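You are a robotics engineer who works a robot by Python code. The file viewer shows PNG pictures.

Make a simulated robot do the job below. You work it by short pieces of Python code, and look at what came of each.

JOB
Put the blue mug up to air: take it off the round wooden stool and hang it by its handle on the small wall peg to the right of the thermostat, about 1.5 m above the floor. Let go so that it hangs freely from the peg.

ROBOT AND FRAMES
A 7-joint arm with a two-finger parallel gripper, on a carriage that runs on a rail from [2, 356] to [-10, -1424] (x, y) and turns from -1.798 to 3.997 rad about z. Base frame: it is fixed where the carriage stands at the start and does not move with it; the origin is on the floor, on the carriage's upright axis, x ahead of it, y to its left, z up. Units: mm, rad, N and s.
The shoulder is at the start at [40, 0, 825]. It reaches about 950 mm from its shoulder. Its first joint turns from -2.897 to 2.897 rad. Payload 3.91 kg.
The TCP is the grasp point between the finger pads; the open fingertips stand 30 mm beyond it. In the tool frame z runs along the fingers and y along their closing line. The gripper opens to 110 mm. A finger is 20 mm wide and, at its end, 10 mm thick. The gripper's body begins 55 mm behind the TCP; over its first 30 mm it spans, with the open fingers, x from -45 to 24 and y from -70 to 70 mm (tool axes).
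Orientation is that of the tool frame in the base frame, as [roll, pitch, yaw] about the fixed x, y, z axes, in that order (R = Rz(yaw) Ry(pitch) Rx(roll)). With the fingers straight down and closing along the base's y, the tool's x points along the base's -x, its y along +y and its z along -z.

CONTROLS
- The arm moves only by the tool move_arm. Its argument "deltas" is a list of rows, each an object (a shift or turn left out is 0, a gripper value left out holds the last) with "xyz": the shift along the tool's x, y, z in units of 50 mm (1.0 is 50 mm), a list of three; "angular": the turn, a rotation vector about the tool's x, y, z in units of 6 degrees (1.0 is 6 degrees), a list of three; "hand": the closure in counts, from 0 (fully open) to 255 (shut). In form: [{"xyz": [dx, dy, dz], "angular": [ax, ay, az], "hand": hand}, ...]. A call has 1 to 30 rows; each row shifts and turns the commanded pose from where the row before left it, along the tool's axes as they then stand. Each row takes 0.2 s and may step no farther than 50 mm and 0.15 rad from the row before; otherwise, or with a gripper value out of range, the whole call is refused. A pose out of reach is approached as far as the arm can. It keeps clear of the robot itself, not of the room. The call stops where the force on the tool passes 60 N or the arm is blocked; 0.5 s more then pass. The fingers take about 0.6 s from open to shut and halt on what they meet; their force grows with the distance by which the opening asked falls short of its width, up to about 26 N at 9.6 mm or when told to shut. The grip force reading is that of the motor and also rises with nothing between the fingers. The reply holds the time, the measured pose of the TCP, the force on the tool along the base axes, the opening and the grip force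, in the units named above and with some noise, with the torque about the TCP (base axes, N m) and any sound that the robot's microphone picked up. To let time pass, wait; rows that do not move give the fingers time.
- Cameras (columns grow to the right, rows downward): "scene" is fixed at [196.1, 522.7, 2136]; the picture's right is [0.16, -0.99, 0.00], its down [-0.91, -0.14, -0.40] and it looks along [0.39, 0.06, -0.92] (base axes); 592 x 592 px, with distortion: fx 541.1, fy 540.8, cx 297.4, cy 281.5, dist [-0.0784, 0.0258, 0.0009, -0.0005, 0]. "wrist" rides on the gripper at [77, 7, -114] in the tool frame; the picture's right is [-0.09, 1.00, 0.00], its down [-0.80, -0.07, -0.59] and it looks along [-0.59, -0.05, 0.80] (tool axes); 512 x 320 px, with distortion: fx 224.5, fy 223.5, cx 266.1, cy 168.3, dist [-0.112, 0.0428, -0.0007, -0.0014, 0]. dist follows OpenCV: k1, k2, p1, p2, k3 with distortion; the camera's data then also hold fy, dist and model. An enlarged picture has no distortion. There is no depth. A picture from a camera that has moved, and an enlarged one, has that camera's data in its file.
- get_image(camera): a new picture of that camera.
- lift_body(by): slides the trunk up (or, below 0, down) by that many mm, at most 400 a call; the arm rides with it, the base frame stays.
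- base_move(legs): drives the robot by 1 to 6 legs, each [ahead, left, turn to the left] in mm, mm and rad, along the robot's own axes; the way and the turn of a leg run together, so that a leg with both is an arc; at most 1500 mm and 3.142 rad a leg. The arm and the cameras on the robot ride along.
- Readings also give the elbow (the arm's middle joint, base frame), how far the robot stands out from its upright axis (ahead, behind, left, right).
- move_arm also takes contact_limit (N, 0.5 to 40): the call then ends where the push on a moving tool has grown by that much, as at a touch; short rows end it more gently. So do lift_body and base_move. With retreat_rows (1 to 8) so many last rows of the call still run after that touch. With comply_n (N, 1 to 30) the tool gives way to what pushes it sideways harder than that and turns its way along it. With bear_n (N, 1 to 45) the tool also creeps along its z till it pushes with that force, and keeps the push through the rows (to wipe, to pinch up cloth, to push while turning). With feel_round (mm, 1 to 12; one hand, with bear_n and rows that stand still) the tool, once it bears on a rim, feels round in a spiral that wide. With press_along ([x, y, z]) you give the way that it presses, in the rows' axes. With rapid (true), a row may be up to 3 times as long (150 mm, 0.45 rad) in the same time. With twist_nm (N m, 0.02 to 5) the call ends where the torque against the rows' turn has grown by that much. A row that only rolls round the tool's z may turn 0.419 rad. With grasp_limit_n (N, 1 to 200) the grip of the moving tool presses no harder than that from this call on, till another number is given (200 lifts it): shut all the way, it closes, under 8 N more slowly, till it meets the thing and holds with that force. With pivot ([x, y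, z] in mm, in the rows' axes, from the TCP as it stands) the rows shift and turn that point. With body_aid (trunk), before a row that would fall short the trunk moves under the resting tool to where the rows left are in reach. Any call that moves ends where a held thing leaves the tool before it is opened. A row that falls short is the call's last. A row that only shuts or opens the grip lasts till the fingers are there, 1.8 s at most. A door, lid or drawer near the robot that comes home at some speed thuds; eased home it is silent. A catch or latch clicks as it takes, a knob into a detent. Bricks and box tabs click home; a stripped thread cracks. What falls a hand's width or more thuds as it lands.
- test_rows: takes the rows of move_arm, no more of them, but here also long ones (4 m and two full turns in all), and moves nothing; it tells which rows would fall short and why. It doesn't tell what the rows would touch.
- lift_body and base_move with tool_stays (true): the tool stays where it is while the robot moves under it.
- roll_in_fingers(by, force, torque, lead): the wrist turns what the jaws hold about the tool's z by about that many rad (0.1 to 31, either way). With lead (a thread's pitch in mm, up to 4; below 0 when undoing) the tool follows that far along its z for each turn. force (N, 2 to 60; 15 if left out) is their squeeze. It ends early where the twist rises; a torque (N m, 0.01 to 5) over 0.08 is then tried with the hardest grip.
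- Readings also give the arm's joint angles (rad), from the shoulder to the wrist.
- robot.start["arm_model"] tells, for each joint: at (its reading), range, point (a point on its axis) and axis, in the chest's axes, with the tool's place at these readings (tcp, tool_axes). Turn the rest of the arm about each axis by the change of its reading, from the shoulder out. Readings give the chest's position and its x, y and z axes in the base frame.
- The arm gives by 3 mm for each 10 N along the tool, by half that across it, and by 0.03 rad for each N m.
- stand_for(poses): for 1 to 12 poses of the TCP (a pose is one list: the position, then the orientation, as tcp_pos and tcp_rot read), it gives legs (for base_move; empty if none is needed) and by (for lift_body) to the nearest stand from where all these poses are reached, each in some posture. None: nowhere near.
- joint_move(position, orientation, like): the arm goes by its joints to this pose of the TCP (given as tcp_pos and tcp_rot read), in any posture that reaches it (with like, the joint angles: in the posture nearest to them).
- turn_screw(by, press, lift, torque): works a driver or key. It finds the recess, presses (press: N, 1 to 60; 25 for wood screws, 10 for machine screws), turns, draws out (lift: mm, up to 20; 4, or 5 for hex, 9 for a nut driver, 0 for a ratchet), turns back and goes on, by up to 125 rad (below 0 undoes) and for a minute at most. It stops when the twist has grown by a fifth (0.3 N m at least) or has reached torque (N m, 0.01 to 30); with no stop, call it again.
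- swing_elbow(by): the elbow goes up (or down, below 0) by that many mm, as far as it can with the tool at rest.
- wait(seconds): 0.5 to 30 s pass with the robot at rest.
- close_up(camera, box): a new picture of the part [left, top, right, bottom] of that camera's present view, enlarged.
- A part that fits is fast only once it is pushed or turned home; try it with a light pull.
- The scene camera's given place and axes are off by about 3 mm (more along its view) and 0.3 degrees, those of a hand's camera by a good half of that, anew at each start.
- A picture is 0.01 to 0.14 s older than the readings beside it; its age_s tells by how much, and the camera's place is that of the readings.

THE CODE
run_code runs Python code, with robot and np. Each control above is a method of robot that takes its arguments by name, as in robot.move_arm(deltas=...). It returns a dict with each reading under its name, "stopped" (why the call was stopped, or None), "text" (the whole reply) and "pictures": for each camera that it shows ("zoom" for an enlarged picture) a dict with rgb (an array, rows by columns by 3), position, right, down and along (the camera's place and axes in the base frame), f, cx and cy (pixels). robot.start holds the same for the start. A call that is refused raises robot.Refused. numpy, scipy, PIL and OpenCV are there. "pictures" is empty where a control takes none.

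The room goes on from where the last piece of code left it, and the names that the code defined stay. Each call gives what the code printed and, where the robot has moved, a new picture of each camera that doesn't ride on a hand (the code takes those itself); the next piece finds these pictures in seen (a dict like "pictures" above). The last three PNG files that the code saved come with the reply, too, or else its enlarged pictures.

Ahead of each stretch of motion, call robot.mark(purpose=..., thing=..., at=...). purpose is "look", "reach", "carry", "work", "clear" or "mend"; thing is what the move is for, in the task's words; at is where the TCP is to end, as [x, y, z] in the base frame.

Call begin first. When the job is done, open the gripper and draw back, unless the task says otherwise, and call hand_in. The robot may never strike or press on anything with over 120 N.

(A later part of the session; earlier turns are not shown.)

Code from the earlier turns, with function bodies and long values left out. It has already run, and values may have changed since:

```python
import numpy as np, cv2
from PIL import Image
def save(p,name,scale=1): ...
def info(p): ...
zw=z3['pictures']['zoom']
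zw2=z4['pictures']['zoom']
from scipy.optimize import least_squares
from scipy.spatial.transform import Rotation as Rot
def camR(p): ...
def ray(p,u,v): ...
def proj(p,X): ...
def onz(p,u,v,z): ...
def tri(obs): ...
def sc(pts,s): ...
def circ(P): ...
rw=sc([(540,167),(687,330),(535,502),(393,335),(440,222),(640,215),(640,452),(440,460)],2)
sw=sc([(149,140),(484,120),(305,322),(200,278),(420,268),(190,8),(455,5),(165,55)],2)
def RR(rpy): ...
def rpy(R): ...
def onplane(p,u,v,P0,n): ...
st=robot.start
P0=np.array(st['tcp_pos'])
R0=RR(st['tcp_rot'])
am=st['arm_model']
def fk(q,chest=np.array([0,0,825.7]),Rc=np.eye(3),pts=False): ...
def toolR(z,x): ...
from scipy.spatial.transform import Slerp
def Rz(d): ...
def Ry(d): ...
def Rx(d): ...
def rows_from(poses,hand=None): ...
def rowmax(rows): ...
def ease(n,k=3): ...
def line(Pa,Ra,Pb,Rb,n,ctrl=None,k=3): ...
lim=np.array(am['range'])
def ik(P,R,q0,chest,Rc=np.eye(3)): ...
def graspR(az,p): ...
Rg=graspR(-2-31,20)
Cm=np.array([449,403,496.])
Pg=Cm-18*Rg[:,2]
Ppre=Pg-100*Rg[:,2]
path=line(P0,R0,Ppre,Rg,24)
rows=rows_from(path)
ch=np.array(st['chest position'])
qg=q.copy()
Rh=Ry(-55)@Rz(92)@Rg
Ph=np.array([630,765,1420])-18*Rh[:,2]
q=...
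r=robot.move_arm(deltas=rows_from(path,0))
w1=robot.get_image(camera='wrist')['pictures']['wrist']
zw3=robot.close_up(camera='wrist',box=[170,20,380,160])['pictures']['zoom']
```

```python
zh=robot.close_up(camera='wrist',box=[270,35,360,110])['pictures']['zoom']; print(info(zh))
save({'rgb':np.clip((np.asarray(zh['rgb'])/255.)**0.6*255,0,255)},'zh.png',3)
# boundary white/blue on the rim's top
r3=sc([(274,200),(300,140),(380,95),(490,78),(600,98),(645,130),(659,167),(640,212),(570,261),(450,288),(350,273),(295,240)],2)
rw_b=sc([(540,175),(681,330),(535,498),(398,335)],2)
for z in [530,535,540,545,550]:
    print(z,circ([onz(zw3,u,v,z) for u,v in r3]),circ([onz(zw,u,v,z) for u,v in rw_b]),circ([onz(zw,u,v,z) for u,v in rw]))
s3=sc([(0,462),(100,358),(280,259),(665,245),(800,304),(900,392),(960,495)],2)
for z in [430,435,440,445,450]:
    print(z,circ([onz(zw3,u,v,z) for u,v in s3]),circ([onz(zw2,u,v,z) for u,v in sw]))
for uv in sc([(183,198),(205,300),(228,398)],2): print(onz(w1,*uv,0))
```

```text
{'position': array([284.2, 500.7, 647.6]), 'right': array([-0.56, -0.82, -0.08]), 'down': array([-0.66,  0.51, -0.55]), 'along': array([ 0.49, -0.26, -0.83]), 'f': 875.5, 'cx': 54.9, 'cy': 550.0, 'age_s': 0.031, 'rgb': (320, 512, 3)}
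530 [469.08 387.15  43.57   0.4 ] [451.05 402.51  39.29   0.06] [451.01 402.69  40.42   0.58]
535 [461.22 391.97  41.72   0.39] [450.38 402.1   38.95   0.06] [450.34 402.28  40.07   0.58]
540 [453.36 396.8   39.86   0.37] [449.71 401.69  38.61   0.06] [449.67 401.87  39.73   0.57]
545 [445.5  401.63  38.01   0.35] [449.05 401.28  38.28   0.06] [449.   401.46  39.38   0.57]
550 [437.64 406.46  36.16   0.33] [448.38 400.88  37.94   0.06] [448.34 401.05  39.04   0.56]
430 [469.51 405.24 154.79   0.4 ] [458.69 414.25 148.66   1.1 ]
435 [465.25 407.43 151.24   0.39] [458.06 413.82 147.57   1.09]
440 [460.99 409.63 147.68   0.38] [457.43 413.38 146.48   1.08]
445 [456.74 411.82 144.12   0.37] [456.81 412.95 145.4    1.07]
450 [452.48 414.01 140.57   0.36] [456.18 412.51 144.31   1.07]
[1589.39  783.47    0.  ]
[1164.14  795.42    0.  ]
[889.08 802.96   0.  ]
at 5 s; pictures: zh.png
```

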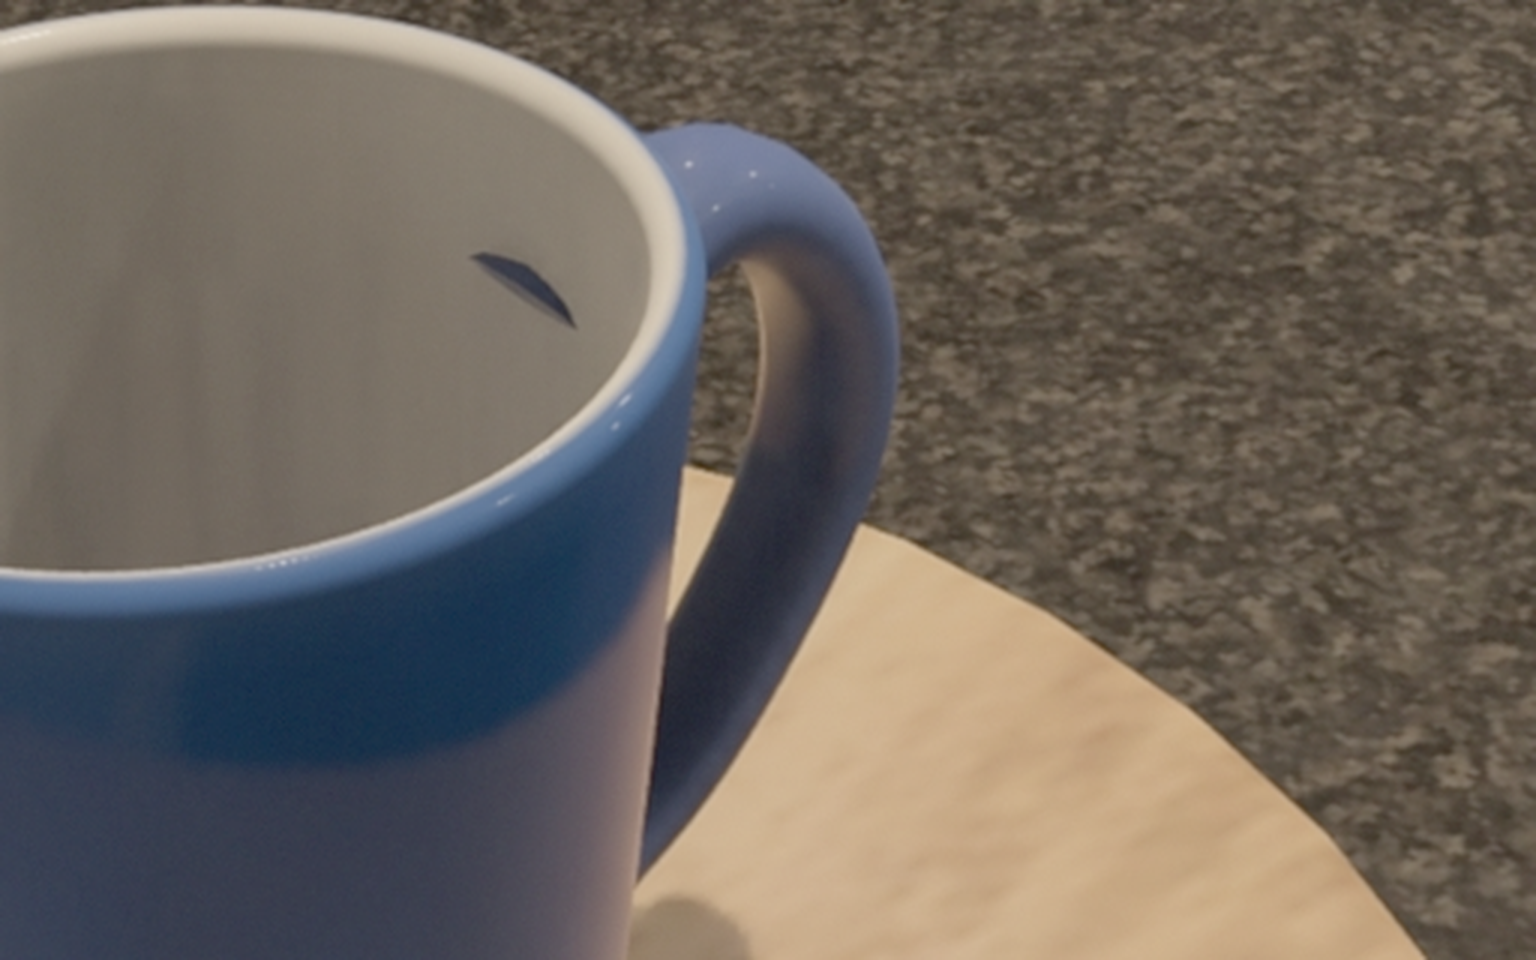

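```python
from scipy.interpolate import CubicSpline
Cxy=np.array([448.6,399.9]); ztop=543.5
for uv in sc([(269,205),(283,270),(312,370),(340,460),(362,535),(666,175),(657,260),(642,390),(631,470),(620,535)],2):
    d=ray(zw3,*uv); o=zw3['position']; t=((Cxy-o[:2])@d[:2])/(d[:2]@d[:2]); X=o+t*d; print('body r,z',np.linalg.norm(X[:2]-Cxy).round(1),X[2].round(1))
for z in [445,448,451]: print(z,circ([onz(zw3,u,v,z) for u,v in sc([(380,565),(430,593),(490,602),(550,590),(600,560)],2)]))
outer=sc([(715,124),(780,143),(840,190),(880,255),(899,350),(885,460),(860,525),(810,625),(760,715),(700,805),(645,875)],3)
inner=sc([(712,276),(736,263),(755,300),(759,360),(748,440),(725,510),(700,570),(670,620)],3)
sil=[(zh,u,v) for u,v in outer+inner]+[(zw,u,v) for u,v in sc([(266,350),(275,372),(300,382),(335,383),(272,325),(300,311),(340,302),(370,293)],2)]
sgn=[1]*len(outer)+[-1]*len(inner)
ang=np.radians([100,70,45,20,-10,-45,-75,-95])
def curve(x,n=300):
    a=np.linspace(ang[0],ang[-1],n); rr=CubicSpline(ang[::-1],x[:8][::-1],bc_type='natural')(a); return np.c_[42+rr*np.cos(a),500+rr*np.sin(a)]
def res(x):
    az,a,b=x[8:11]; h=np.array([np.cos(az),np.sin(az),0]); n=np.array([-h[1],h[0],0]); M=np.array([h,n*b/a,[0,0,1]])
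    c=curve(x); C=np.c_[c[:,0],np.zeros(len(c)),c[:,1]]; out=[]
    for p,u,v in sil:
        cc=Cxy if p is zh else np.array([449.2,401.6])
        o=M@(p['position']-np.r_[cc,0]); d=M@ray(p,u,v); d/=np.linalg.norm(d)
        out.append(np.linalg.norm(np.cross(C-o,d),axis=1).min()-b)
    return np.r_[out,0.05*np.diff(x[:8],2),0.3*(a-7),0.1*(b-4.5)]
az=np.radians(-92); h=np.array([np.cos(az),np.sin(az),0]); n=np.array([-h[1],h[0],0])
for nm,L in (('outer',outer),('inner',inner)):
    for uv in L:
        X=onplane(zh,*uv,np.r_[Cxy,0],n); print(nm,round((X-np.r_[Cxy,0])@h,1),X[2].round(1))
s=least_squares(res,np.r_[28,31,31,29,26,26,32,37,az,7,4.5]); xh=s.x; print(xh,np.degrees(xh[8]),s.fun); print(curve(xh,20))
```

```text
body r,z 39.7 544.7
body r,z 40.3 530.7
body r,z 39.7 504.7
body r,z 38.7 475.8
body r,z 38.0 446.6
body r,z 40.7 542.7
body r,z 40.5 524.3
body r,z 39.8 489.6
body r,z 38.8 462.6
body r,z 37.2 436.4
445 [453.84 396.13  40.71   0.09]
448 [451.33 397.68  40.11   0.09]
451 [448.81 399.23  39.5    0.09]
outer 53.9 535.1
outer 61.2 531.2
outer 68.7 524.7
outer 74.6 517.0
outer 78.9 506.6
outer 79.3 495.4
outer 77.4 489.4
outer 72.6 480.3
outer 67.3 472.1
outer 60.5 464.2
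outer 53.8 458.5
inner 55.1 522.1
inner 57.7 522.3
inner 60.4 518.1
inner 61.6 512.2
inner 61.4 504.6
inner 59.5 498.4
inner 57.2 493.1
inner 54.0 489.1
[21.02 30.19 32.38 30.84 29.09 28.74 33.18 39.42 -1.58  7.14  4.35] -90.45460395518855 [ 0.38 -0.05 -0.19  0.16  0.6   0.54  0.16 -0.17 -0.01  0.08  0.05  0.17
  0.11  0.2   0.07 -0.01 -0.02 -0.18 -0.02 -0.13 -0.15 -0.09  0.   -0.49
 -0.47 -0.53  0.   -0.35 -0.19 -0.01  0.07  0.24  0.09  0.04 -0.02]
[[ 38.35 520.7 ]
 [ 42.11 524.62]
 [ 47.09 527.39]
 [ 52.77 528.37]
 [ 58.41 527.26]
 [ 63.38 524.32]
 [ 67.21 519.99]
 [ 69.76 514.86]
 [ 71.2  509.43]
 [ 71.74 503.98]
 [ 71.41 498.65]
 [ 70.23 493.54]
 [ 68.27 488.76]
 [ 65.73 484.34]
 [ 62.73 480.2 ]
 [ 59.33 476.19]
 [ 55.43 472.21]
 [ 50.85 468.16]
 [ 45.3  464.14]
 [ 38.56 460.73]]
at 5 s; pictures: none, as the robot has not moved
```

```python
def now(n=4):
    rr=[robot.get_image(camera='wrist') for _ in range(n)]
    if 'tcp_pos' not in rr[0]: return None
    return np.mean([x['tcp_pos'] for x in rr],0),Rot.from_matrix([RR(x['tcp_rot']) for x in rr]).mean().as_matrix()
cur=now() or (np.array(r['tcp_pos']),RR(r['tcp_rot'])); print(cur)
Rg=graspR(-27,20); Cm=np.r_[Cxy,493.]; Pg=Cm-17*Rg[:,2]
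path=line(cur[0],cur[1],Pg,Rg,9,ctrl=Pg-50*Rg[:,2])
robot.mark(purpose='reach',thing='blue mug',at=[float(x) for x in Pg])
r=robot.move_arm(deltas=rows_from(path,0)); print(Pg,r['text'])
w2=robot.get_image(camera='wrist')['pictures']['wrist']; save(w2,'w2.png',2)
zs=robot.close_up(camera='scene',box=[305,395,395,485])['pictures']['zoom']; save(zs,'zs.png',1.5)
```

```text
(array([354.4, 461.6, 535.9]), array([[ 0.29, -0.54,  0.79],
       [-0.18, -0.84, -0.51],
       [ 0.94,  0.01, -0.34]]))
[434.37 407.15 498.81] time_s: 7.5
tcp_pos: [435.3, 406.9, 497.4]
tcp_rot: [-3.133, -1.224, -0.484]
ft_force: [-0.8, -0.3, -0.2]
ft_torque: [0.01, -0.02, 0.03]
finger_gap: 110.1
finger_force: 0.2
joint angles: [-1.007, 1.318, 0.197, 1.463, -1.55, 1.41, -0.375]
elbow: [230.8, 322.0, 884.8]
joints allow a turn about the tool's z of: [3.316, -2.618]
trunk travel left (down, up): [-270.0, 320.0]
robot x, y, heading: [1.1, 0.5, 0.005]
stands out: [492.0, 209.0, 567.0, 1635.0]
chest position: [0.4, -0.7, 825.2]
chest axes: [[1.0, 0.0, 0.0], [0.0, 1.0, 0.0], [0.0, 0.0, 1.0]]
at 7 s; pictures: scene, w2.png, zs.png
```

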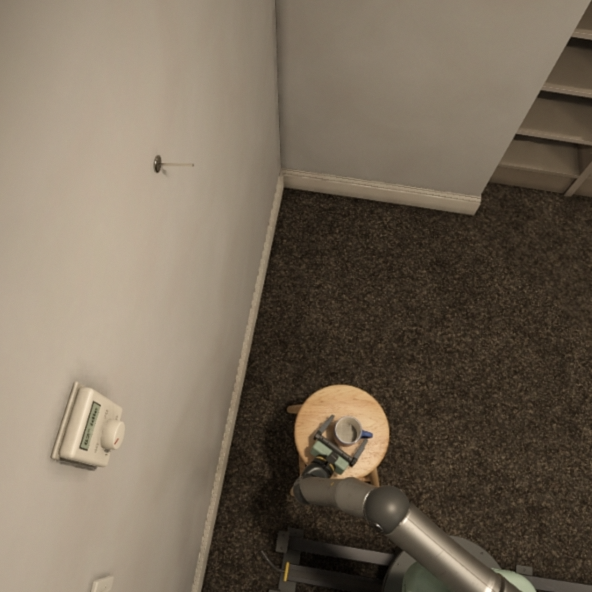

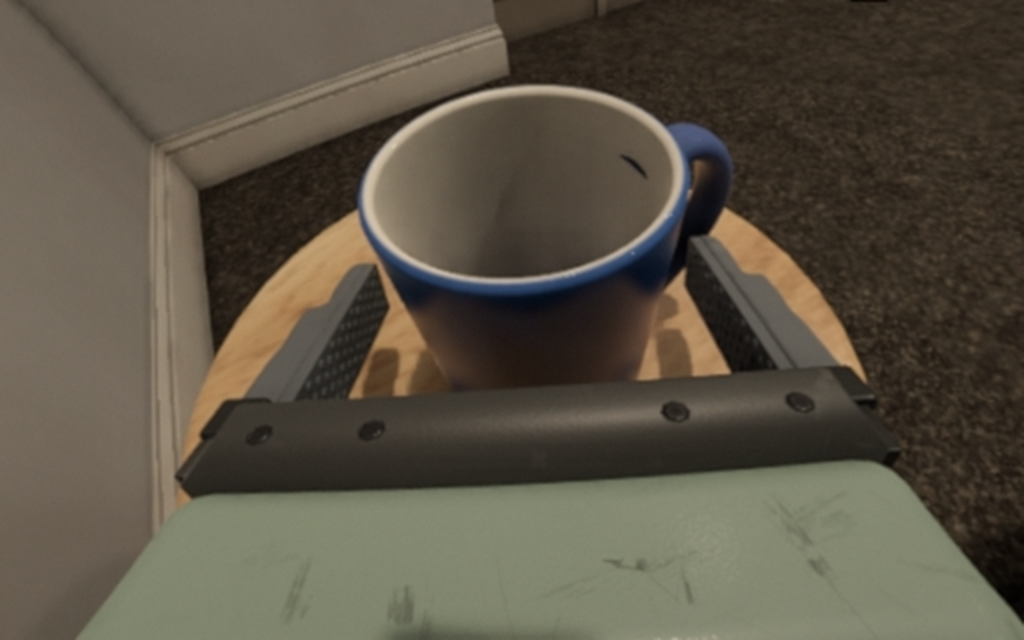

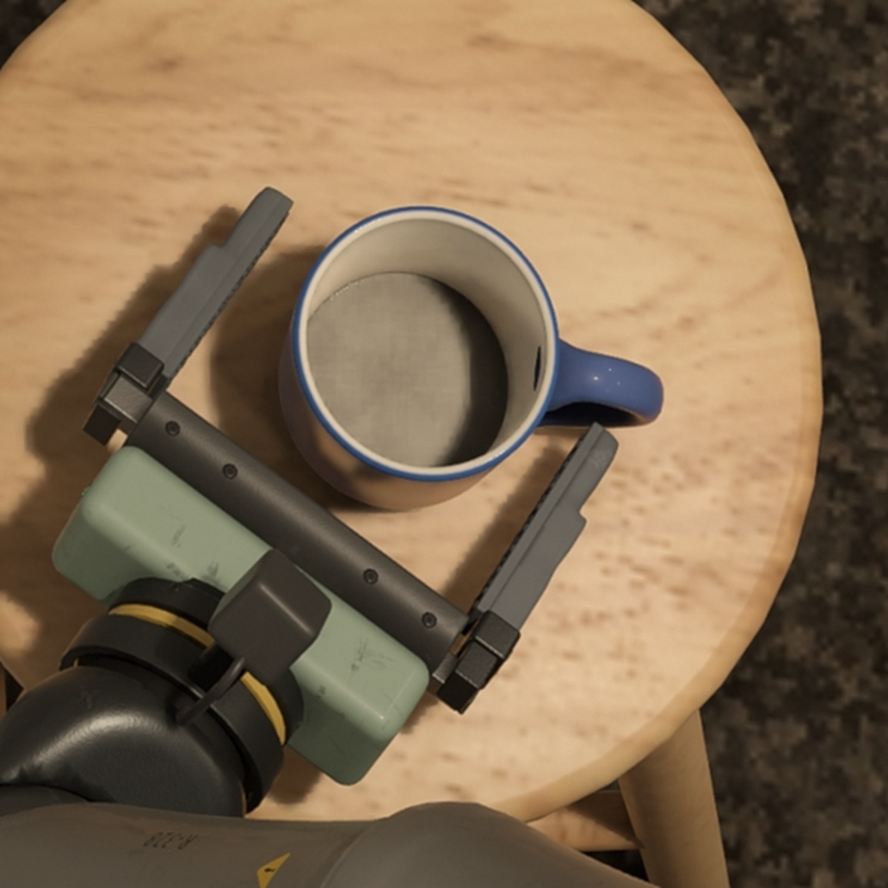

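```python
r_open=r
r=robot.move_arm(deltas=[{'hand':255}]); print(r['text']); r_grip=r
w3=robot.get_image(camera='wrist')['pictures']['wrist']; save(w3,'w3.png',2)
zw4=robot.close_up(camera='wrist',box=[165,30,385,190])['pictures']['zoom']; save(zw4,'zw4.png',2.5)
zs2=robot.close_up(camera='scene',box=[305,395,395,485])['pictures']['zoom']; save(zs2,'zs.png',1.5)
```

```text
time_s: 8.4
tcp_pos: [435.3, 406.8, 497.4]
tcp_rot: [-3.127, -1.227, -0.486]
ft_force: [-0.5, -0.4, 0.1]
mean force: [0.01, -0.29, 0.37]
ft_torque: [0.02, -0.01, -0.01]
finger_gap: 77.9
finger_force: 26.1
joint angles: [-1.007, 1.318, 0.197, 1.463, -1.552, 1.41, -0.374]
elbow: [230.8, 322.0, 884.8]
joints allow a turn about the tool's z of: [3.316, -2.618]
trunk travel left (down, up): [-270.0, 320.0]
robot x, y, heading: [1.1, 0.5, 0.005]
stands out: [485.0, 209.0, 567.0, 1635.0]
chest position: [0.4, -0.7, 825.2]
chest axes: [[1.0, 0.0, 0.0], [0.0, 1.0, 0.0], [0.0, 0.0, 1.0]]
at 8 s; pictures: scene, w3.png, zw4.png, zs.png
```

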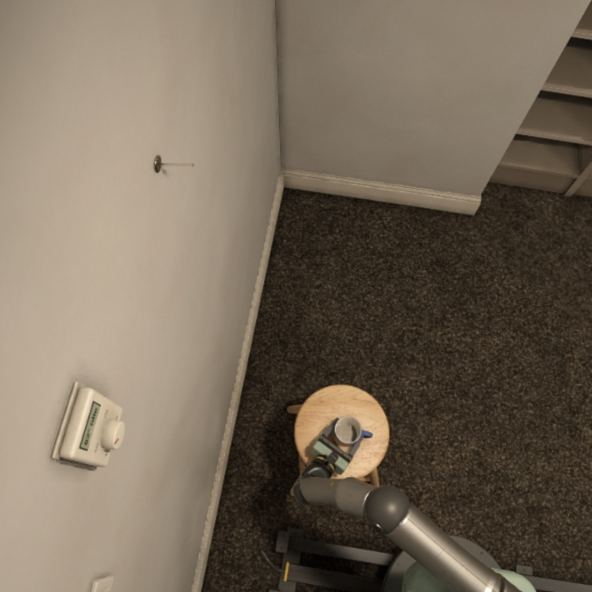

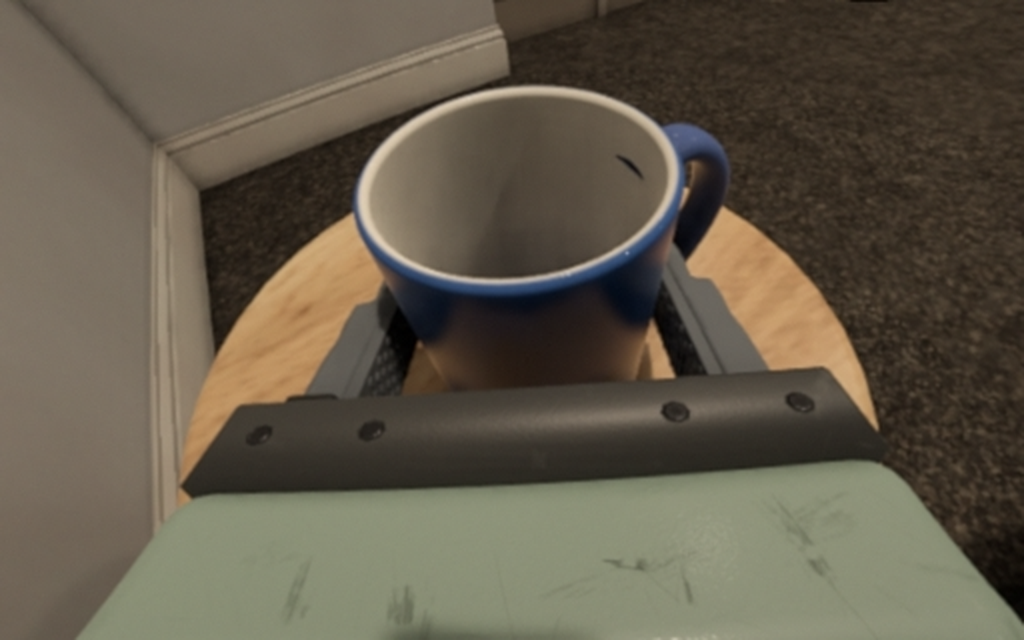

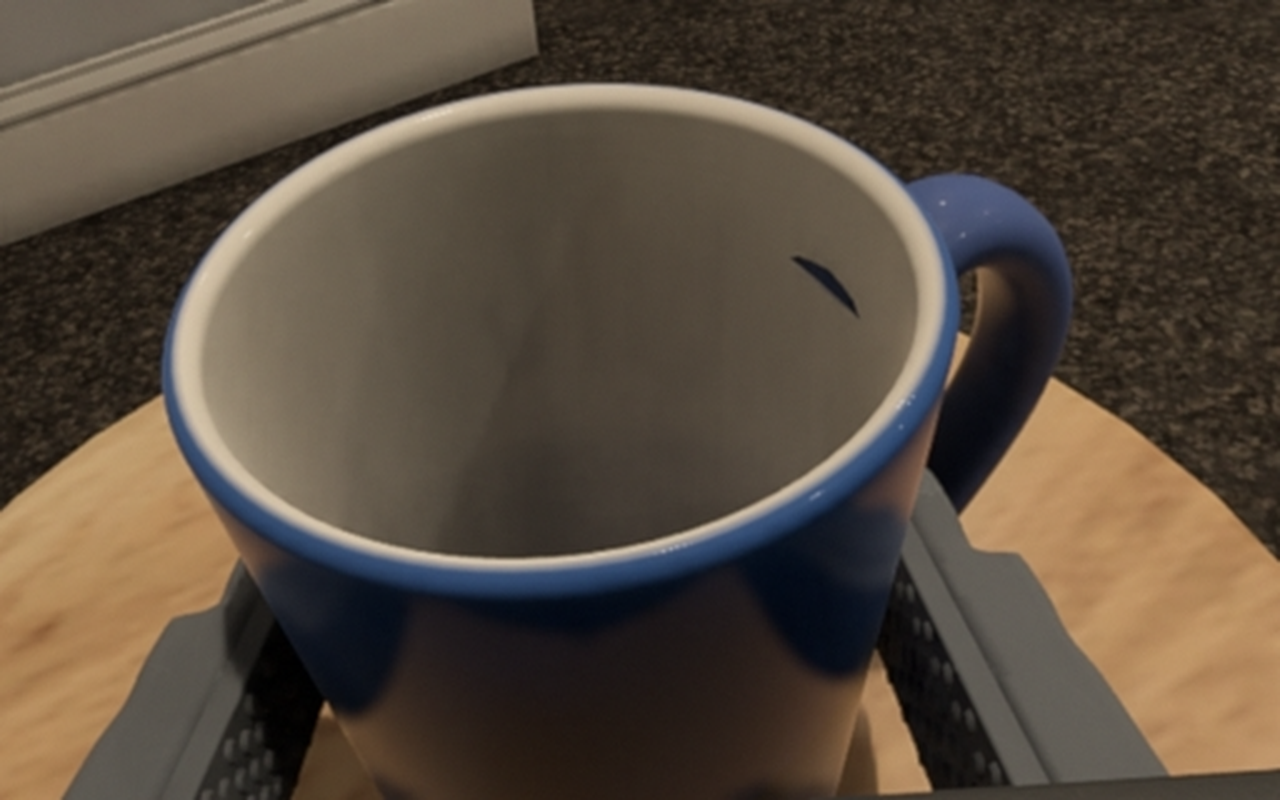

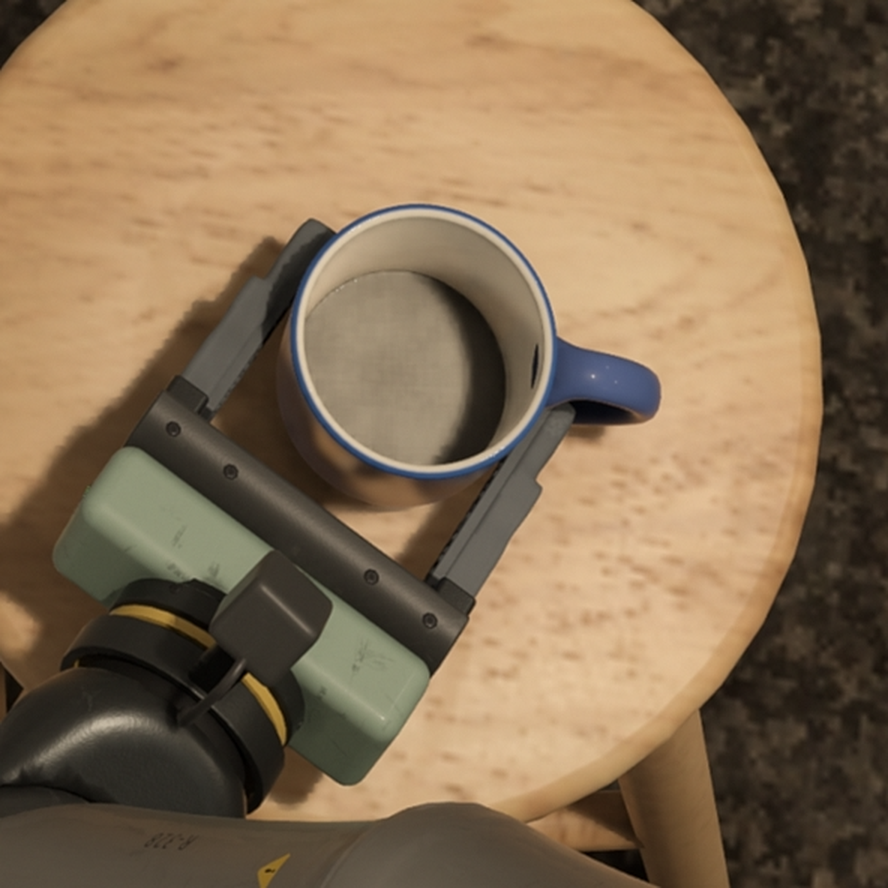

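```python
Pgr=(np.array(r_grip['tcp_pos'])+r_open['tcp_pos'])/2; Rgr=RR(r_grip['tcp_rot'])
r4=sc([(172,370),(190,280),(280,180),(430,105),(610,84),(780,115),(890,175),(944,280),(915,380),(810,485),(670,548),(520,571),(390,558),(270,515),(195,440)],2.5)
for z in [541,542,543,544,545]: print(z,circ([onz(zw4,u,v,z) for u,v in r4]),circ([onz(zw3,u,v,z) for u,v in r3]))
Cg=np.array([449.3,400.4,492.]); Rm0=Rz(-90.5)
t_m=Rgr.T@(Cg-Pgr); R_m=Rgr.T@Rm0; print(t_m,R_m)
hc=curve(xh,60)-[0,492]
def mugpts():
    a=np.linspace(0,2*np.pi,90); L=[np.c_[39*np.cos(a),39*np.sin(a),np.full(90,51.3)],np.c_[40*np.cos(a),40*np.sin(a),np.full(90,-41)]]
    T=np.gradient(hc,axis=0); T/=np.linalg.norm(T,axis=1)[:,None]; N=np.c_[-T[:,1],T[:,0]]
    for i in range(3,60,4):
        L.append(np.c_[hc[i,0]+4.35*N[i,0]*np.cos(a),7.1*np.sin(a),hc[i,1]+4.35*N[i,1]*np.cos(a)])
    return L
def overlay(p,C,Rm,name,s=2,extra=[],gam=0.7):
    im=cv2.resize(np.clip((np.asarray(p['rgb'])/255.)**gam*255,0,255).astype(np.uint8),None,fx=s,fy=s,interpolation=cv2.INTER_CUBIC)
    for L in mugpts():
        uv=(proj(p,C+L@Rm.T)+.5)*s-.5; cv2.polylines(im,[np.round(uv*16).astype(np.int32)],False,(0,255,0),1,cv2.LINE_AA,4)
    for L in extra:
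        uv=(proj(p,L)+.5)*s-.5; cv2.polylines(im,[np.round(uv*16).astype(np.int32)],False,(255,0,0),1,cv2.LINE_AA,4)
    Image.fromarray(im).save(name)
overlay(zw4,Cg,Rm0,'o.png',2.5)
def tool_for(C,Rm):
    R=Rm@R_m.T; return C-R@t_m,R
Rmh=Ry(-70); by,up=300,250
Pp,Rp=tool_for(np.array([645,650,1385.]),Rmh); Ph,Rh=tool_for(np.array([660,770,1388.]),Rmh)
qg=np.array(r_grip['joint angles']); ch2=ch+[0,by,up]
q0=np.array([-0.2,0.5,0.2,1.4,-1.0,-0.9,-1.5])
qp,e=ik(Pp,Rp,q0,ch2); print(qp,e); print(ik(Ph,Rh,qp,ch2))
for s_ in np.linspace(0,1,11):
    P,R,o=fk(qg+(qp-qg)*s_,ch+[0,0,up],pts=True); print(P,R[:,2],(R@R_m)[:,2],o[3],o[5])
jp=[fk(qg+(qp-qg)*s_,ch) for s_ in ease(24)]
rows=rows_from(jp); print(rowmax(rows)); print(robot.test_rows(deltas=rows)['text'])
```

```text
541 [451.72 399.08  40.65   0.4 ] [451.79 397.77  39.49   0.36]
542 [450.37 399.64  40.05   0.39] [450.21 398.73  39.12   0.36]
543 [449.03 400.2   39.46   0.39] [448.64 399.7   38.75   0.36]
544 [447.68 400.76  38.87   0.38] [447.07 400.66  38.38   0.35]
545 [446.33 401.32  38.28   0.38] [445.5  401.63  38.01   0.35]
[ 0.1  -0.6  16.32] [[ 0.15  0.3   0.94]
 [ 0.89 -0.45 -0.  ]
 [ 0.42  0.84 -0.34]]
[-1.03  0.59 -1.06  1.54 -0.65 -1.27 -3.  ] 0.0009426496544050619
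(array([-1.05,  0.74, -0.99,  1.26, -0.55, -1.03, -2.97]), np.float64(9.350065825064649e-05))
[434.92 407.43 748.23] [ 0.84 -0.43 -0.34] [ 0. -0.  1.] [ 235.88  322.04 1134.83] [263.15 494.92 817.97]
[474.87 406.38 751.85] [ 0.79 -0.38 -0.48] [0.2  0.08 0.98] [ 236.51  315.62 1161.45] [312.43 483.83 850.04]
[513.32 409.96 766.35] [ 0.75 -0.29 -0.6 ] [0.35 0.14 0.93] [ 236.08  307.39 1188.19] [360.02 469.05 888.95]
[550.71 417.98 793.9 ] [ 0.71 -0.16 -0.68] [0.42 0.21 0.88] [ 234.5   297.33 1214.87] [404.56 449.88 934.08]
[586.86 428.65 836.74] [ 0.69  0.01 -0.72] [0.41 0.27 0.87] [ 231.68  285.41 1241.29] [444.81 425.71 984.52]
[620.56 438.72 896.51] [ 0.69  0.21 -0.7 ] [0.32 0.31 0.89] [ 227.56  271.63 1267.2 ] [ 479.61  396.07 1039.13]
[649.26 443.82 973.47] [ 0.69  0.41 -0.6 ] [0.14 0.32 0.94] [ 222.08  256.02 1292.39] [ 507.97  360.68 1096.56]
[ 669.3   439.24 1065.85] [ 0.68  0.58 -0.44] [-0.12  0.28  0.95] [ 215.21  238.63 1316.58] [ 529.07  319.44 1155.34]
[ 676.45  420.95 1169.33] [ 0.65  0.72 -0.22] [-0.43  0.19  0.88] [ 206.96  219.54 1339.55] [ 542.27  272.49 1213.87]
[ 666.79  386.54 1277.19] [0.58 0.81 0.03] [-0.73  0.08  0.68] [ 197.32  198.86 1361.03] [ 547.17  220.19 1270.53]
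[ 637.81  335.94 1380.93] [0.46 0.84 0.28] [-0.94 -0.    0.34] [ 186.36  176.72 1380.78] [ 543.56  163.11 1323.72]
(np.float64(55.82565640441711), np.float64(0.19019606241500653))
every row is in reach
at 8 s; pictures: scene, o.png
```

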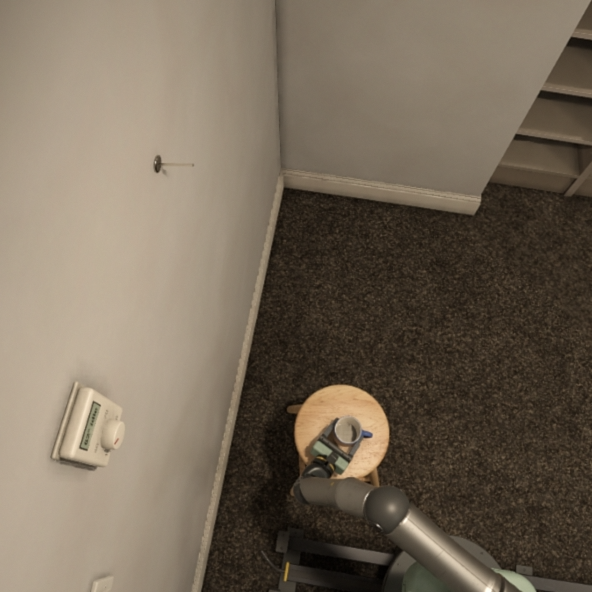

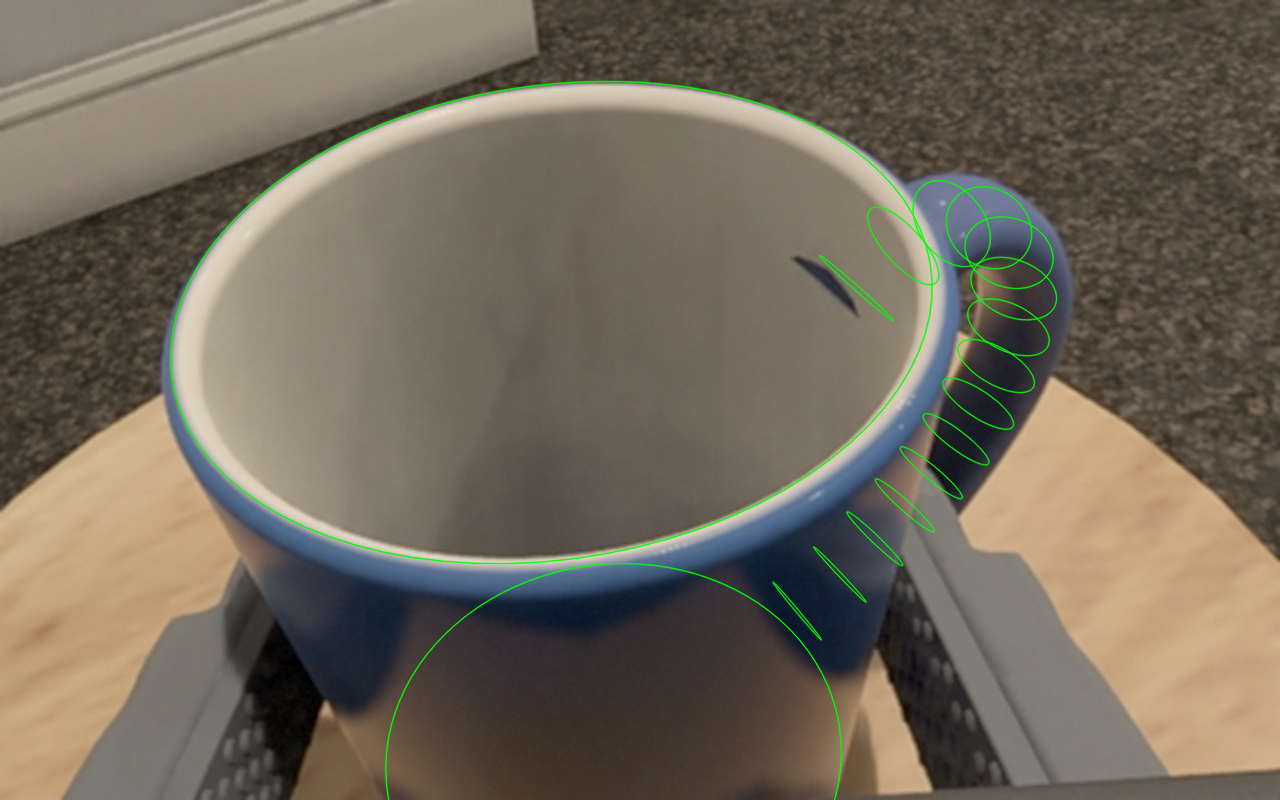

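```python
by,up=300,220; ch2=ch+[0,by,up]
Pe=Pp-[0,by,up]
def carry(dip,n=30,pw=1.0):
    out=[]
    for s_ in ease(n):
        P=(1-s_)**2*Pgr+2*s_*(1-s_)*np.array([560,385,830.])+s_*s_*Pe
        u=s_**pw
        Rm=Rz(-90.5*(1-u))@Rx(-dip*np.sin(np.pi*u))@Ry(-70*s_**3)
        out.append((P,Rm@R_m.T))
    return out
for dip in (0,25,40):
    pth=carry(dip); rows=rows_from(pth); print('dip',dip,rowmax(rows)); q=qg.copy()
    for i,(P,R) in enumerate(pth):
        q,e=ik(P,R,q,ch)
        if i%3==0: print(P,R[:,2],q,round(e,3))
    print(robot.test_rows(deltas=rows)['text'])
```

```text
dip 0 (np.float64(26.273191616048784), np.float64(0.13025682270562935))
[435.3  406.85 497.4 ] [ 0.84 -0.43 -0.34] [-1.01  1.32  0.19  1.46 -1.55  1.41 -0.37] 0.0
[449.01 404.34 534.35] [ 0.87 -0.35 -0.34] [-0.99  1.21  0.18  1.58 -1.63  1.36 -0.37] 0.0
[475.56 398.81 608.22] [ 0.92 -0.2  -0.33] [-0.94  1.01  0.15  1.78 -1.8   1.25 -0.4 ] 0.0
[500.96 392.61 682.05] [ 0.94 -0.04 -0.33] [-0.89  0.81  0.12  1.92 -1.98  1.12 -0.47] 0.0
[525.19 385.74 755.83] [ 0.94  0.12 -0.31] [-0.82  0.63  0.09  2.   -2.16  0.96 -0.55] 0.0
[548.27 378.2  829.58] [ 0.93  0.26 -0.27] [-0.74  0.47  0.07  2.02 -2.37  0.78 -0.62] 0.0
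[570.18 369.98 903.28] [ 0.89  0.4  -0.21] [-0.64  0.35  0.06  1.99 -2.66  0.61 -0.62] 0.0
[590.94 361.1  976.94] [ 0.83  0.54 -0.12] [ 0.09  0.38  0.82  1.92 -2.86  0.55 -0.91] 0.001
[ 610.54  351.54 1050.55] [0.74 0.67 0.02] [ 0.53  0.75  1.48  1.8  -2.86  0.46 -1.62] 0.0
[ 628.98  341.31 1124.13] [0.58 0.8  0.19] [ 0.53  1.06  1.75  1.61 -2.86  0.23 -2.25] 0.0
[ 637.76  335.94 1160.9 ] [0.46 0.84 0.28] [ 0.48  1.15  1.83  1.48 -2.86  0.04 -2.51] 0.0
every row is in reach
dip 25 (np.float64(26.273191616048784), np.float64(0.14410776494012012))
[435.3  406.85 497.4 ] [ 0.84 -0.43 -0.34] [-1.01  1.32  0.19  1.46 -1.55  1.41 -0.37] 0.0
[449.01 404.34 534.35] [ 0.85 -0.35 -0.4 ] [-0.96  1.19  0.21  1.59 -1.61  1.32 -0.44] 0.0
[475.56 398.81 608.22] [ 0.83 -0.22 -0.51] [-0.85  0.95  0.24  1.76 -1.68  1.13 -0.65] 0.0
[500.96 392.61 682.05] [ 0.81 -0.1  -0.58] [-0.74  0.75  0.27  1.84 -1.68  0.94 -0.95] 0.0
[525.19 385.74 755.83] [ 0.79  0.01 -0.62] [-0.64  0.58  0.3   1.85 -1.62  0.78 -1.3 ] 0.0
[548.27 378.2  829.58] [ 0.79  0.13 -0.6 ] [-0.54  0.45  0.32  1.84 -1.56  0.61 -1.65] 0.0
[570.18 369.98 903.28] [ 0.8   0.28 -0.53] [-0.45  0.34  0.32  1.81 -1.58  0.41 -1.91] 0.0
[590.94 361.1  976.94] [ 0.8   0.46 -0.39] [-0.26  0.27  0.42  1.79 -2.02  0.18 -1.76] 0.001
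[ 610.54  351.54 1050.55] [ 0.73  0.66 -0.17] [ 0.44  0.47  1.22  1.73 -2.73  0.2  -1.57] 0.0
[ 628.98  341.31 1124.13] [0.58 0.81 0.12] [ 0.55  0.94  1.67  1.59 -2.86  0.16 -2.16] 0.0
[ 637.76  335.94 1160.9 ] [0.46 0.84 0.28] [ 0.48  1.15  1.83  1.48 -2.86  0.04 -2.51] 0.0
every row is in reach
dip 40 (np.float64(26.27319161604879), np.float64(0.15930698628629505))
[435.3  406.85 497.4 ] [ 0.84 -0.43 -0.34] [-1.01  1.32  0.19  1.46 -1.55  1.41 -0.37] 0.0
[449.01 404.34 534.35] [ 0.83 -0.36 -0.44] [-0.94  1.18  0.22  1.6  -1.6   1.29 -0.47] 0.0
[475.56 398.81 608.22] [ 0.76 -0.24 -0.6 ] [-0.79  0.93  0.3   1.74 -1.59  1.08 -0.81] 0.0
[500.96 392.61 682.05] [ 0.69 -0.16 -0.71] [-0.64  0.76  0.39  1.75 -1.45  0.95 -1.28] 0.0
[525.19 385.74 755.83] [ 0.65 -0.09 -0.76] [-0.5   0.64  0.49  1.71 -1.3   0.9  -1.76] 0.0
[548.27 378.2  829.58] [ 0.66  0.   -0.75] [-0.37  0.54  0.57  1.67 -1.21  0.84 -2.17] 0.0
[570.18 369.98 903.28] [ 0.72  0.16 -0.68] [-0.23  0.43  0.65  1.66 -1.18  0.68 -2.5 ] 0.0
[590.94 361.1  976.94] [ 0.76  0.38 -0.53] [-0.05  0.34  0.72  1.68 -1.17  0.38 -2.78] 0.0
[ 610.54  351.54 1050.55] [ 0.73  0.63 -0.27] [ 0.09  0.29  0.7   1.67 -1.18 -0.07 -2.97] 0.0
[ 628.98  341.31 1124.13] [0.58 0.81 0.08] [-0.81  0.34 -0.58  1.58 -0.98 -0.83 -3.  ] 0.001
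[ 637.76  335.94 1160.9 ] [0.46 0.84 0.28] [-0.95  0.51 -0.93  1.48 -0.74 -1.17 -3.  ] 0.0
every row is in reach
at 8 s; pictures: scene
```

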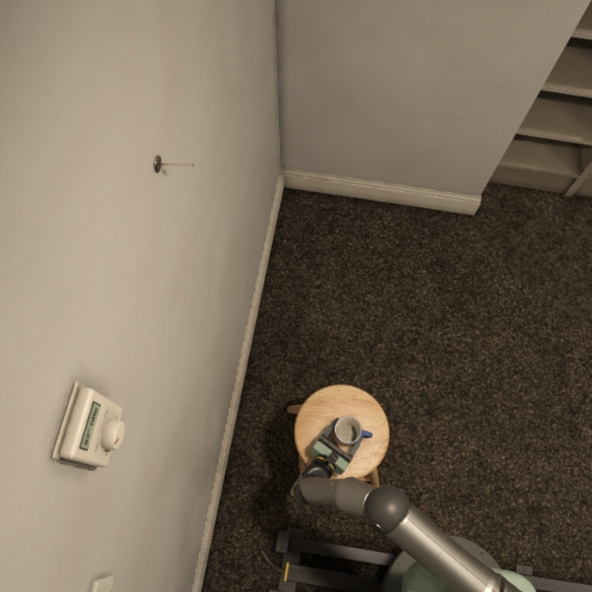

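```python
def ikq3(P,R,q3,q0,chest):
    def f(x):
        p,r_=fk(np.r_[x[:2],q3,x[2:]],chest); return np.r_[(p-P)/100,Rot.from_matrix(r_.T@R).as_rotvec()*3]
    s=least_squares(f,np.r_[q0[:2],q0[3:]]); return np.r_[s.x[:2],q3,s.x[2:]],np.linalg.norm(s.fun)
wrap=lambda a:(a+np.pi)%(2*np.pi)-np.pi
def both(q):
    a=wrap(q.copy()); b=a.copy(); b[4]=wrap(a[4]+np.pi); b[5]=-a[5]; b[6]=wrap(a[6]+np.pi); return (a,b) if a[5]>0 else (b,a)
for by,up in [(300,220),(200,300),(340,300),(340,120)]:
  for nm,(P,R) in (('pre',(Pp,Rp)),('hang',(Ph,Rh))):
    print(by,up,nm); q=np.array([-1.03,0.8,-1.5,1.54,-0.65,-1.27,-3.])
    for q3 in np.arange(-1.5,2.6,0.5):
        q,e=ikq3(P,R,q3,q,ch+[0,by,up]); a,b=both(q); print('  ',a,b[4:],round(e,3),fk(q,ch+[0,by,up],pts=True)[2][3])
```

```text
300 220 pre
   [-1.15  0.85 -1.5   1.48  2.7   1.38  0.46] [-0.44 -1.38 -2.68] 0.0 [ 191.97  544.85 1295.88]
   [-0.99  0.54 -1.    1.48  2.42  1.2   0.17] [-0.72 -1.2  -2.98] 0.0 [ 183.53  459.18 1361.63]
   [-0.68  0.4  -0.5   1.48  2.28  1.05  0.01] [-0.86 -1.05 -3.13] 0.0 [ 192.15  398.31 1381.9 ]
   [-0.31  0.37  0.    1.48  2.18  0.93 -0.1 ] [-0.96 -0.93  3.04] 0.0 [ 204.52  352.66 1386.4 ]
   [ 0.05  0.4   0.5   1.48  2.09  0.81 -0.2 ] [-1.05 -0.81  2.94] 0.0 [ 221.41  308.49 1381.88]
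   [ 0.36  0.54  1.    1.48  1.98  0.63 -0.34] [-1.16 -0.63  2.8 ] 0.0 [ 250.29  254.23 1361.59]
   [ 0.52  0.85  1.5   1.48  1.86  0.31 -0.6 ] [-1.28 -0.31  2.54] 0.0 [ 307.57  190.   1295.81]
   [ 0.43  1.3   2.    1.48 -1.87  0.18  2.6 ] [ 1.27 -0.18 -0.54] 0.0 [ 384.27  180.86 1162.42]
   [ 0.15  1.65  2.5   1.48 -1.99  0.63  2.19] [ 1.16 -0.63 -0.96] 0.0 [ 420.96  266.4  1045.63]
300 220 hang
   [-1.15  0.99 -1.5   1.2   2.81  1.12  0.54] [-0.33 -1.12 -2.61] 0.0 [ 204.1   574.74 1253.54]
   [-1.04  0.72 -1.    1.2   2.55  0.99  0.24] [-0.59 -0.99 -2.9 ] 0.0 [ 203.48  513.16 1316.87]
   [-0.8   0.59 -0.5   1.2   2.37  0.85  0.03] [-0.77 -0.85 -3.11] 0.0 [ 219.73  456.74 1343.89]
   [-0.5   0.55  0.    1.2   2.24  0.72 -0.13] [-0.9  -0.72  3.01] 0.0 [ 241.78  409.52 1350.93]
   [-0.21  0.59  0.5   1.2   2.13  0.58 -0.29] [-1.01 -0.58  2.85] 0.0 [ 269.71  365.53 1343.87]
   [ 0.04  0.72  1.    1.2   2.02  0.4  -0.51] [-1.12 -0.4   2.63] 0.0 [ 308.51  321.49 1316.81]
   [ 0.15  0.99  1.5   1.2   2.13  0.14 -1.05] [-1.01 -0.14  2.1 ] 0.0 [ 360.73  288.9  1253.48]
   [ 0.08  1.32  2.    1.2  -2.    0.23  2.56] [ 1.14 -0.23 -0.58] 0.0 [ 406.21  302.83 1155.58]
   [-0.13  1.58  2.5   1.2  -2.11  0.55  2.13] [ 1.03 -0.55 -1.01] 0.0 [ 414.78  370.67 1071.27]
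200 300 pre
   [-1.24  1.06 -1.5   1.46  2.93  1.29  0.41] [-0.22 -1.29 -2.73] 0.0 [ 184.    502.43 1308.32]
   [-1.1   0.73 -1.    1.46  2.66  1.16  0.05] [-0.49 -1.16 -3.09] 0.0 [ 190.57  425.12 1394.61]
   [-0.82  0.57 -0.5   1.46  2.5   1.03 -0.18] [-0.64 -1.03  2.96] 0.0 [ 213.09  357.62 1427.32]
   [-0.48  0.53  0.    1.46  2.4   0.91 -0.36] [-0.74 -0.91  2.78] 0.0 [ 238.55  303.12 1435.26]
   [-0.15  0.57  0.5   1.46  2.32  0.77 -0.54] [-0.83 -0.77  2.6 ] 0.0 [ 268.91  251.21 1427.3 ]
   [ 0.14  0.73  1.    1.46  2.25  0.58 -0.8 ] [-0.89 -0.58  2.34] 0.0 [ 311.63  194.32 1394.57]
   [ 0.28  1.06  1.5   1.46  2.39  0.31 -1.38] [-0.75 -0.31  1.76] 0.0 [ 371.47  144.99 1308.28]
   [ 0.19  1.49  2.    1.46 -2.52  0.26  2.98] [ 0.63 -0.26 -0.16] 0.0 [ 417.66  160.07 1170.86]
   [-0.06  1.81  2.5   1.46 -2.25  0.57  2.2 ] [ 0.89 -0.57 -0.94] 0.0 [ 415.06  243.69 1066.03]
200 300 hang
   [-1.18  1.18 -1.5   1.07  3.02  0.96  0.46] [-0.12 -0.96 -2.68] 0.0 [ 208.64  511.34 1267.79]
   [-1.09  0.94 -1.    1.07  2.77  0.89  0.14] [-0.37 -0.89 -3.01] 0.0 [ 215.75  466.93 1334.24]
   [-0.89  0.79 -0.5   1.07  2.59  0.79 -0.13] [-0.55 -0.79  3.01] 0.0 [ 239.88  416.46 1368.43]
   [-0.64  0.75  0.    1.07  2.45  0.68 -0.36] [-0.69 -0.68  2.78] 0.0 [ 270.64  369.77 1378.29]
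   [-0.39  0.79  0.5   1.07  2.33  0.55 -0.6 ] [-0.81 -0.55  2.54] 0.0 [ 306.36  326.75 1368.4 ]
   [-0.18  0.94  1.    1.07  2.26  0.38 -0.93] [-0.88 -0.38  2.22] 0.0 [ 347.6   289.   1334.19]
   [-0.09  1.18  1.5   1.07  2.5   0.19 -1.63] [-0.64 -0.19  1.51] 0.0 [ 387.99  269.29 1267.75]
   [-0.15  1.46  2.    1.07 -2.46  0.2   2.8 ] [ 0.68 -0.2  -0.34] 0.0 [ 407.76  287.67 1181.74]
   [-0.32  1.68  2.5   1.07 -2.27  0.42  2.09] [ 0.88 -0.42 -1.05] 0.0 [ 394.88  341.02 1113.08]
340 300 pre
   [-1.12  0.96 -1.5   1.66  2.82  1.59  0.4 ] [-0.33 -1.59 -2.74] 0.0 [ 210.57  603.97 1342.16]
   [-0.95  0.59 -1.    1.66  2.49  1.4   0.04] [-0.65 -1.4  -3.1 ] 0.0 [ 200.09  506.99 1429.42]
   [-0.62  0.44 -0.5   1.66  2.33  1.24 -0.14] [-0.81 -1.24  3.01] 0.0 [ 207.34  436.17 1455.26]
   [-0.24  0.4   0.    1.66  2.23  1.12 -0.25] [-0.91 -1.12  2.89] 0.0 [ 218.22  383.   1460.86]
   [ 0.14  0.44  0.5   1.66  2.14  0.98 -0.37] [-1.   -0.98  2.78] 0.0 [ 233.27  330.85 1455.24]
   [ 0.47  0.59  1.    1.66  2.04  0.78 -0.52] [-1.1  -0.78  2.63] 0.0 [ 259.72  264.77 1429.37]
   [ 0.64  0.96  1.5   1.66  1.93  0.41 -0.8 ] [-1.21 -0.41  2.34] 0.0 [ 314.02  183.76 1342.09]
   [ 0.54  1.49  2.    1.66 -2.08  0.17  2.68] [ 1.06 -0.17 -0.46] 0.0 [ 382.44  176.03 1173.13]
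   [ 0.24  1.86  2.5   1.66 -1.98  0.63  2.11] [ 1.16 -0.63 -1.03] 0.0 [ 408.24  273.18 1046.81]
340 300 hang
   [-1.19  1.07 -1.5   1.44  2.92  1.32  0.44] [-0.22 -1.32 -2.71] 0.0 [ 200.73  634.56 1307.3 ]
   [-1.05  0.74 -1.    1.44  2.64  1.19  0.08] [-0.51 -1.19 -3.06] 0.0 [ 203.32  558.99 1392.26]
   [-0.77  0.58 -0.5   1.44  2.47  1.05 -0.14] [-0.68 -1.05  3.  ] 0.0 [ 222.48  491.21 1425.09]
   [-0.44  0.54  0.    1.44  2.35  0.92 -0.31] [-0.79 -0.92  2.83] 0.0 [ 245.47  435.73 1433.13]
   [-0.11  0.58  0.5   1.44  2.25  0.78 -0.48] [-0.89 -0.78  2.66] 0.0 [ 273.58  382.66 1425.07]
   [ 0.17  0.74  1.    1.44  2.16  0.58 -0.71] [-0.98 -0.58  2.43] 0.0 [ 313.6   324.71 1392.21]
   [ 0.31  1.07  1.5   1.44  2.23  0.28 -1.22] [-0.91 -0.28  1.92] 0.0 [ 370.17  274.59 1307.25]
   [ 0.23  1.49  2.    1.44 -2.36  0.22  2.84] [ 0.78 -0.22 -0.3 ] 0.0 [ 415.83  287.74 1173.66]
   [-0.02  1.79  2.5   1.44 -2.16  0.56  2.14] [ 0.98 -0.56 -1.01] 0.0 [ 417.2   369.62 1070.85]
340 120 pre
   [-1.03  0.72 -1.5   1.27  2.55  1.31  0.63] [-0.6  -1.31 -2.51] 0.0 [ 201.38  536.09 1230.7 ]
   [-0.89  0.47 -1.    1.27  2.26  1.13  0.41] [-0.89 -1.13 -2.73] 0.0 [ 184.69  465.57 1275.99]
   [-0.59  0.36 -0.5   1.27  2.09  0.99  0.3 ] [-1.05 -0.99 -2.84] 0.0 [ 186.25  415.19 1290.41]
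   [-0.24  0.33  0.    1.27  1.96  0.87  0.23] [-1.18 -0.87 -2.91] 0.0 [ 193.24  376.84 1293.68]
   [0.11 0.36 0.5  1.27 1.84 0.75 0.18] [-1.31 -0.75 -2.97] 0.0 [ 204.87  339.63 1290.39]
   [0.4  0.47 1.   1.27 1.65 0.59 0.13] [-1.49 -0.59 -3.01] 0.0 [ 226.88  294.28 1275.95]
   [0.55 0.72 1.5  1.27 1.2  0.31 0.22] [-1.94 -0.31 -2.92] 0.0 [ 274.41  239.6  1230.61]
   [ 0.47  1.09  2.    1.27 -0.93  0.24  1.85] [ 2.21 -0.24 -1.29] 0.0 [ 350.82  221.85 1134.74]
   [ 0.2   1.41  2.5   1.27 -1.72  0.65  2.09] [ 1.42 -0.65 -1.05] 0.0 [ 407.58  287.9  1037.58]
340 120 hang
   [-1.03  0.86 -1.5   0.99  2.64  1.06  0.72] [-0.5  -1.06 -2.42] 0.0 [ 223.07  567.44 1191.57]
   [-0.92  0.65 -1.    0.99  2.34  0.92  0.5 ] [-0.8  -0.92 -2.64] 0.0 [ 214.49  517.21 1235.36]
   [-0.71  0.54 -0.5   0.99  2.12  0.78  0.36] [-1.02 -0.78 -2.78] 0.0 [ 221.93  470.9  1254.88]
   [-0.44  0.5   0.    0.99  1.93  0.65  0.26] [-1.21 -0.65 -2.88] 0.0 [ 236.6   431.53 1260.13]
   [-0.17  0.54  0.5   0.99  1.73  0.51  0.19] [-1.41 -0.51 -2.95] 0.0 [ 257.6   395.15 1254.85]
   [0.05 0.65 1.   0.99 1.41 0.34 0.19] [-1.73 -0.34 -2.95] 0.0 [ 288.57  359.93 1235.29]
   [0.15 0.86 1.5  0.99 0.41 0.15 0.79] [-2.73 -0.15 -2.35] 0.0 [ 332.74  334.58 1191.46]
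   [ 0.09  1.13  2.    0.99 -1.32  0.3   2.02] [ 1.82 -0.3  -1.12] 0.0 [ 378.71  344.   1122.95]
   [-0.1   1.35  2.5   0.99 -1.86  0.6   2.01] [ 1.28 -0.6  -1.14] 0.0 [ 400.54  398.9  1058.15]
at 8 s; pictures: none, as the robot has not moved
```

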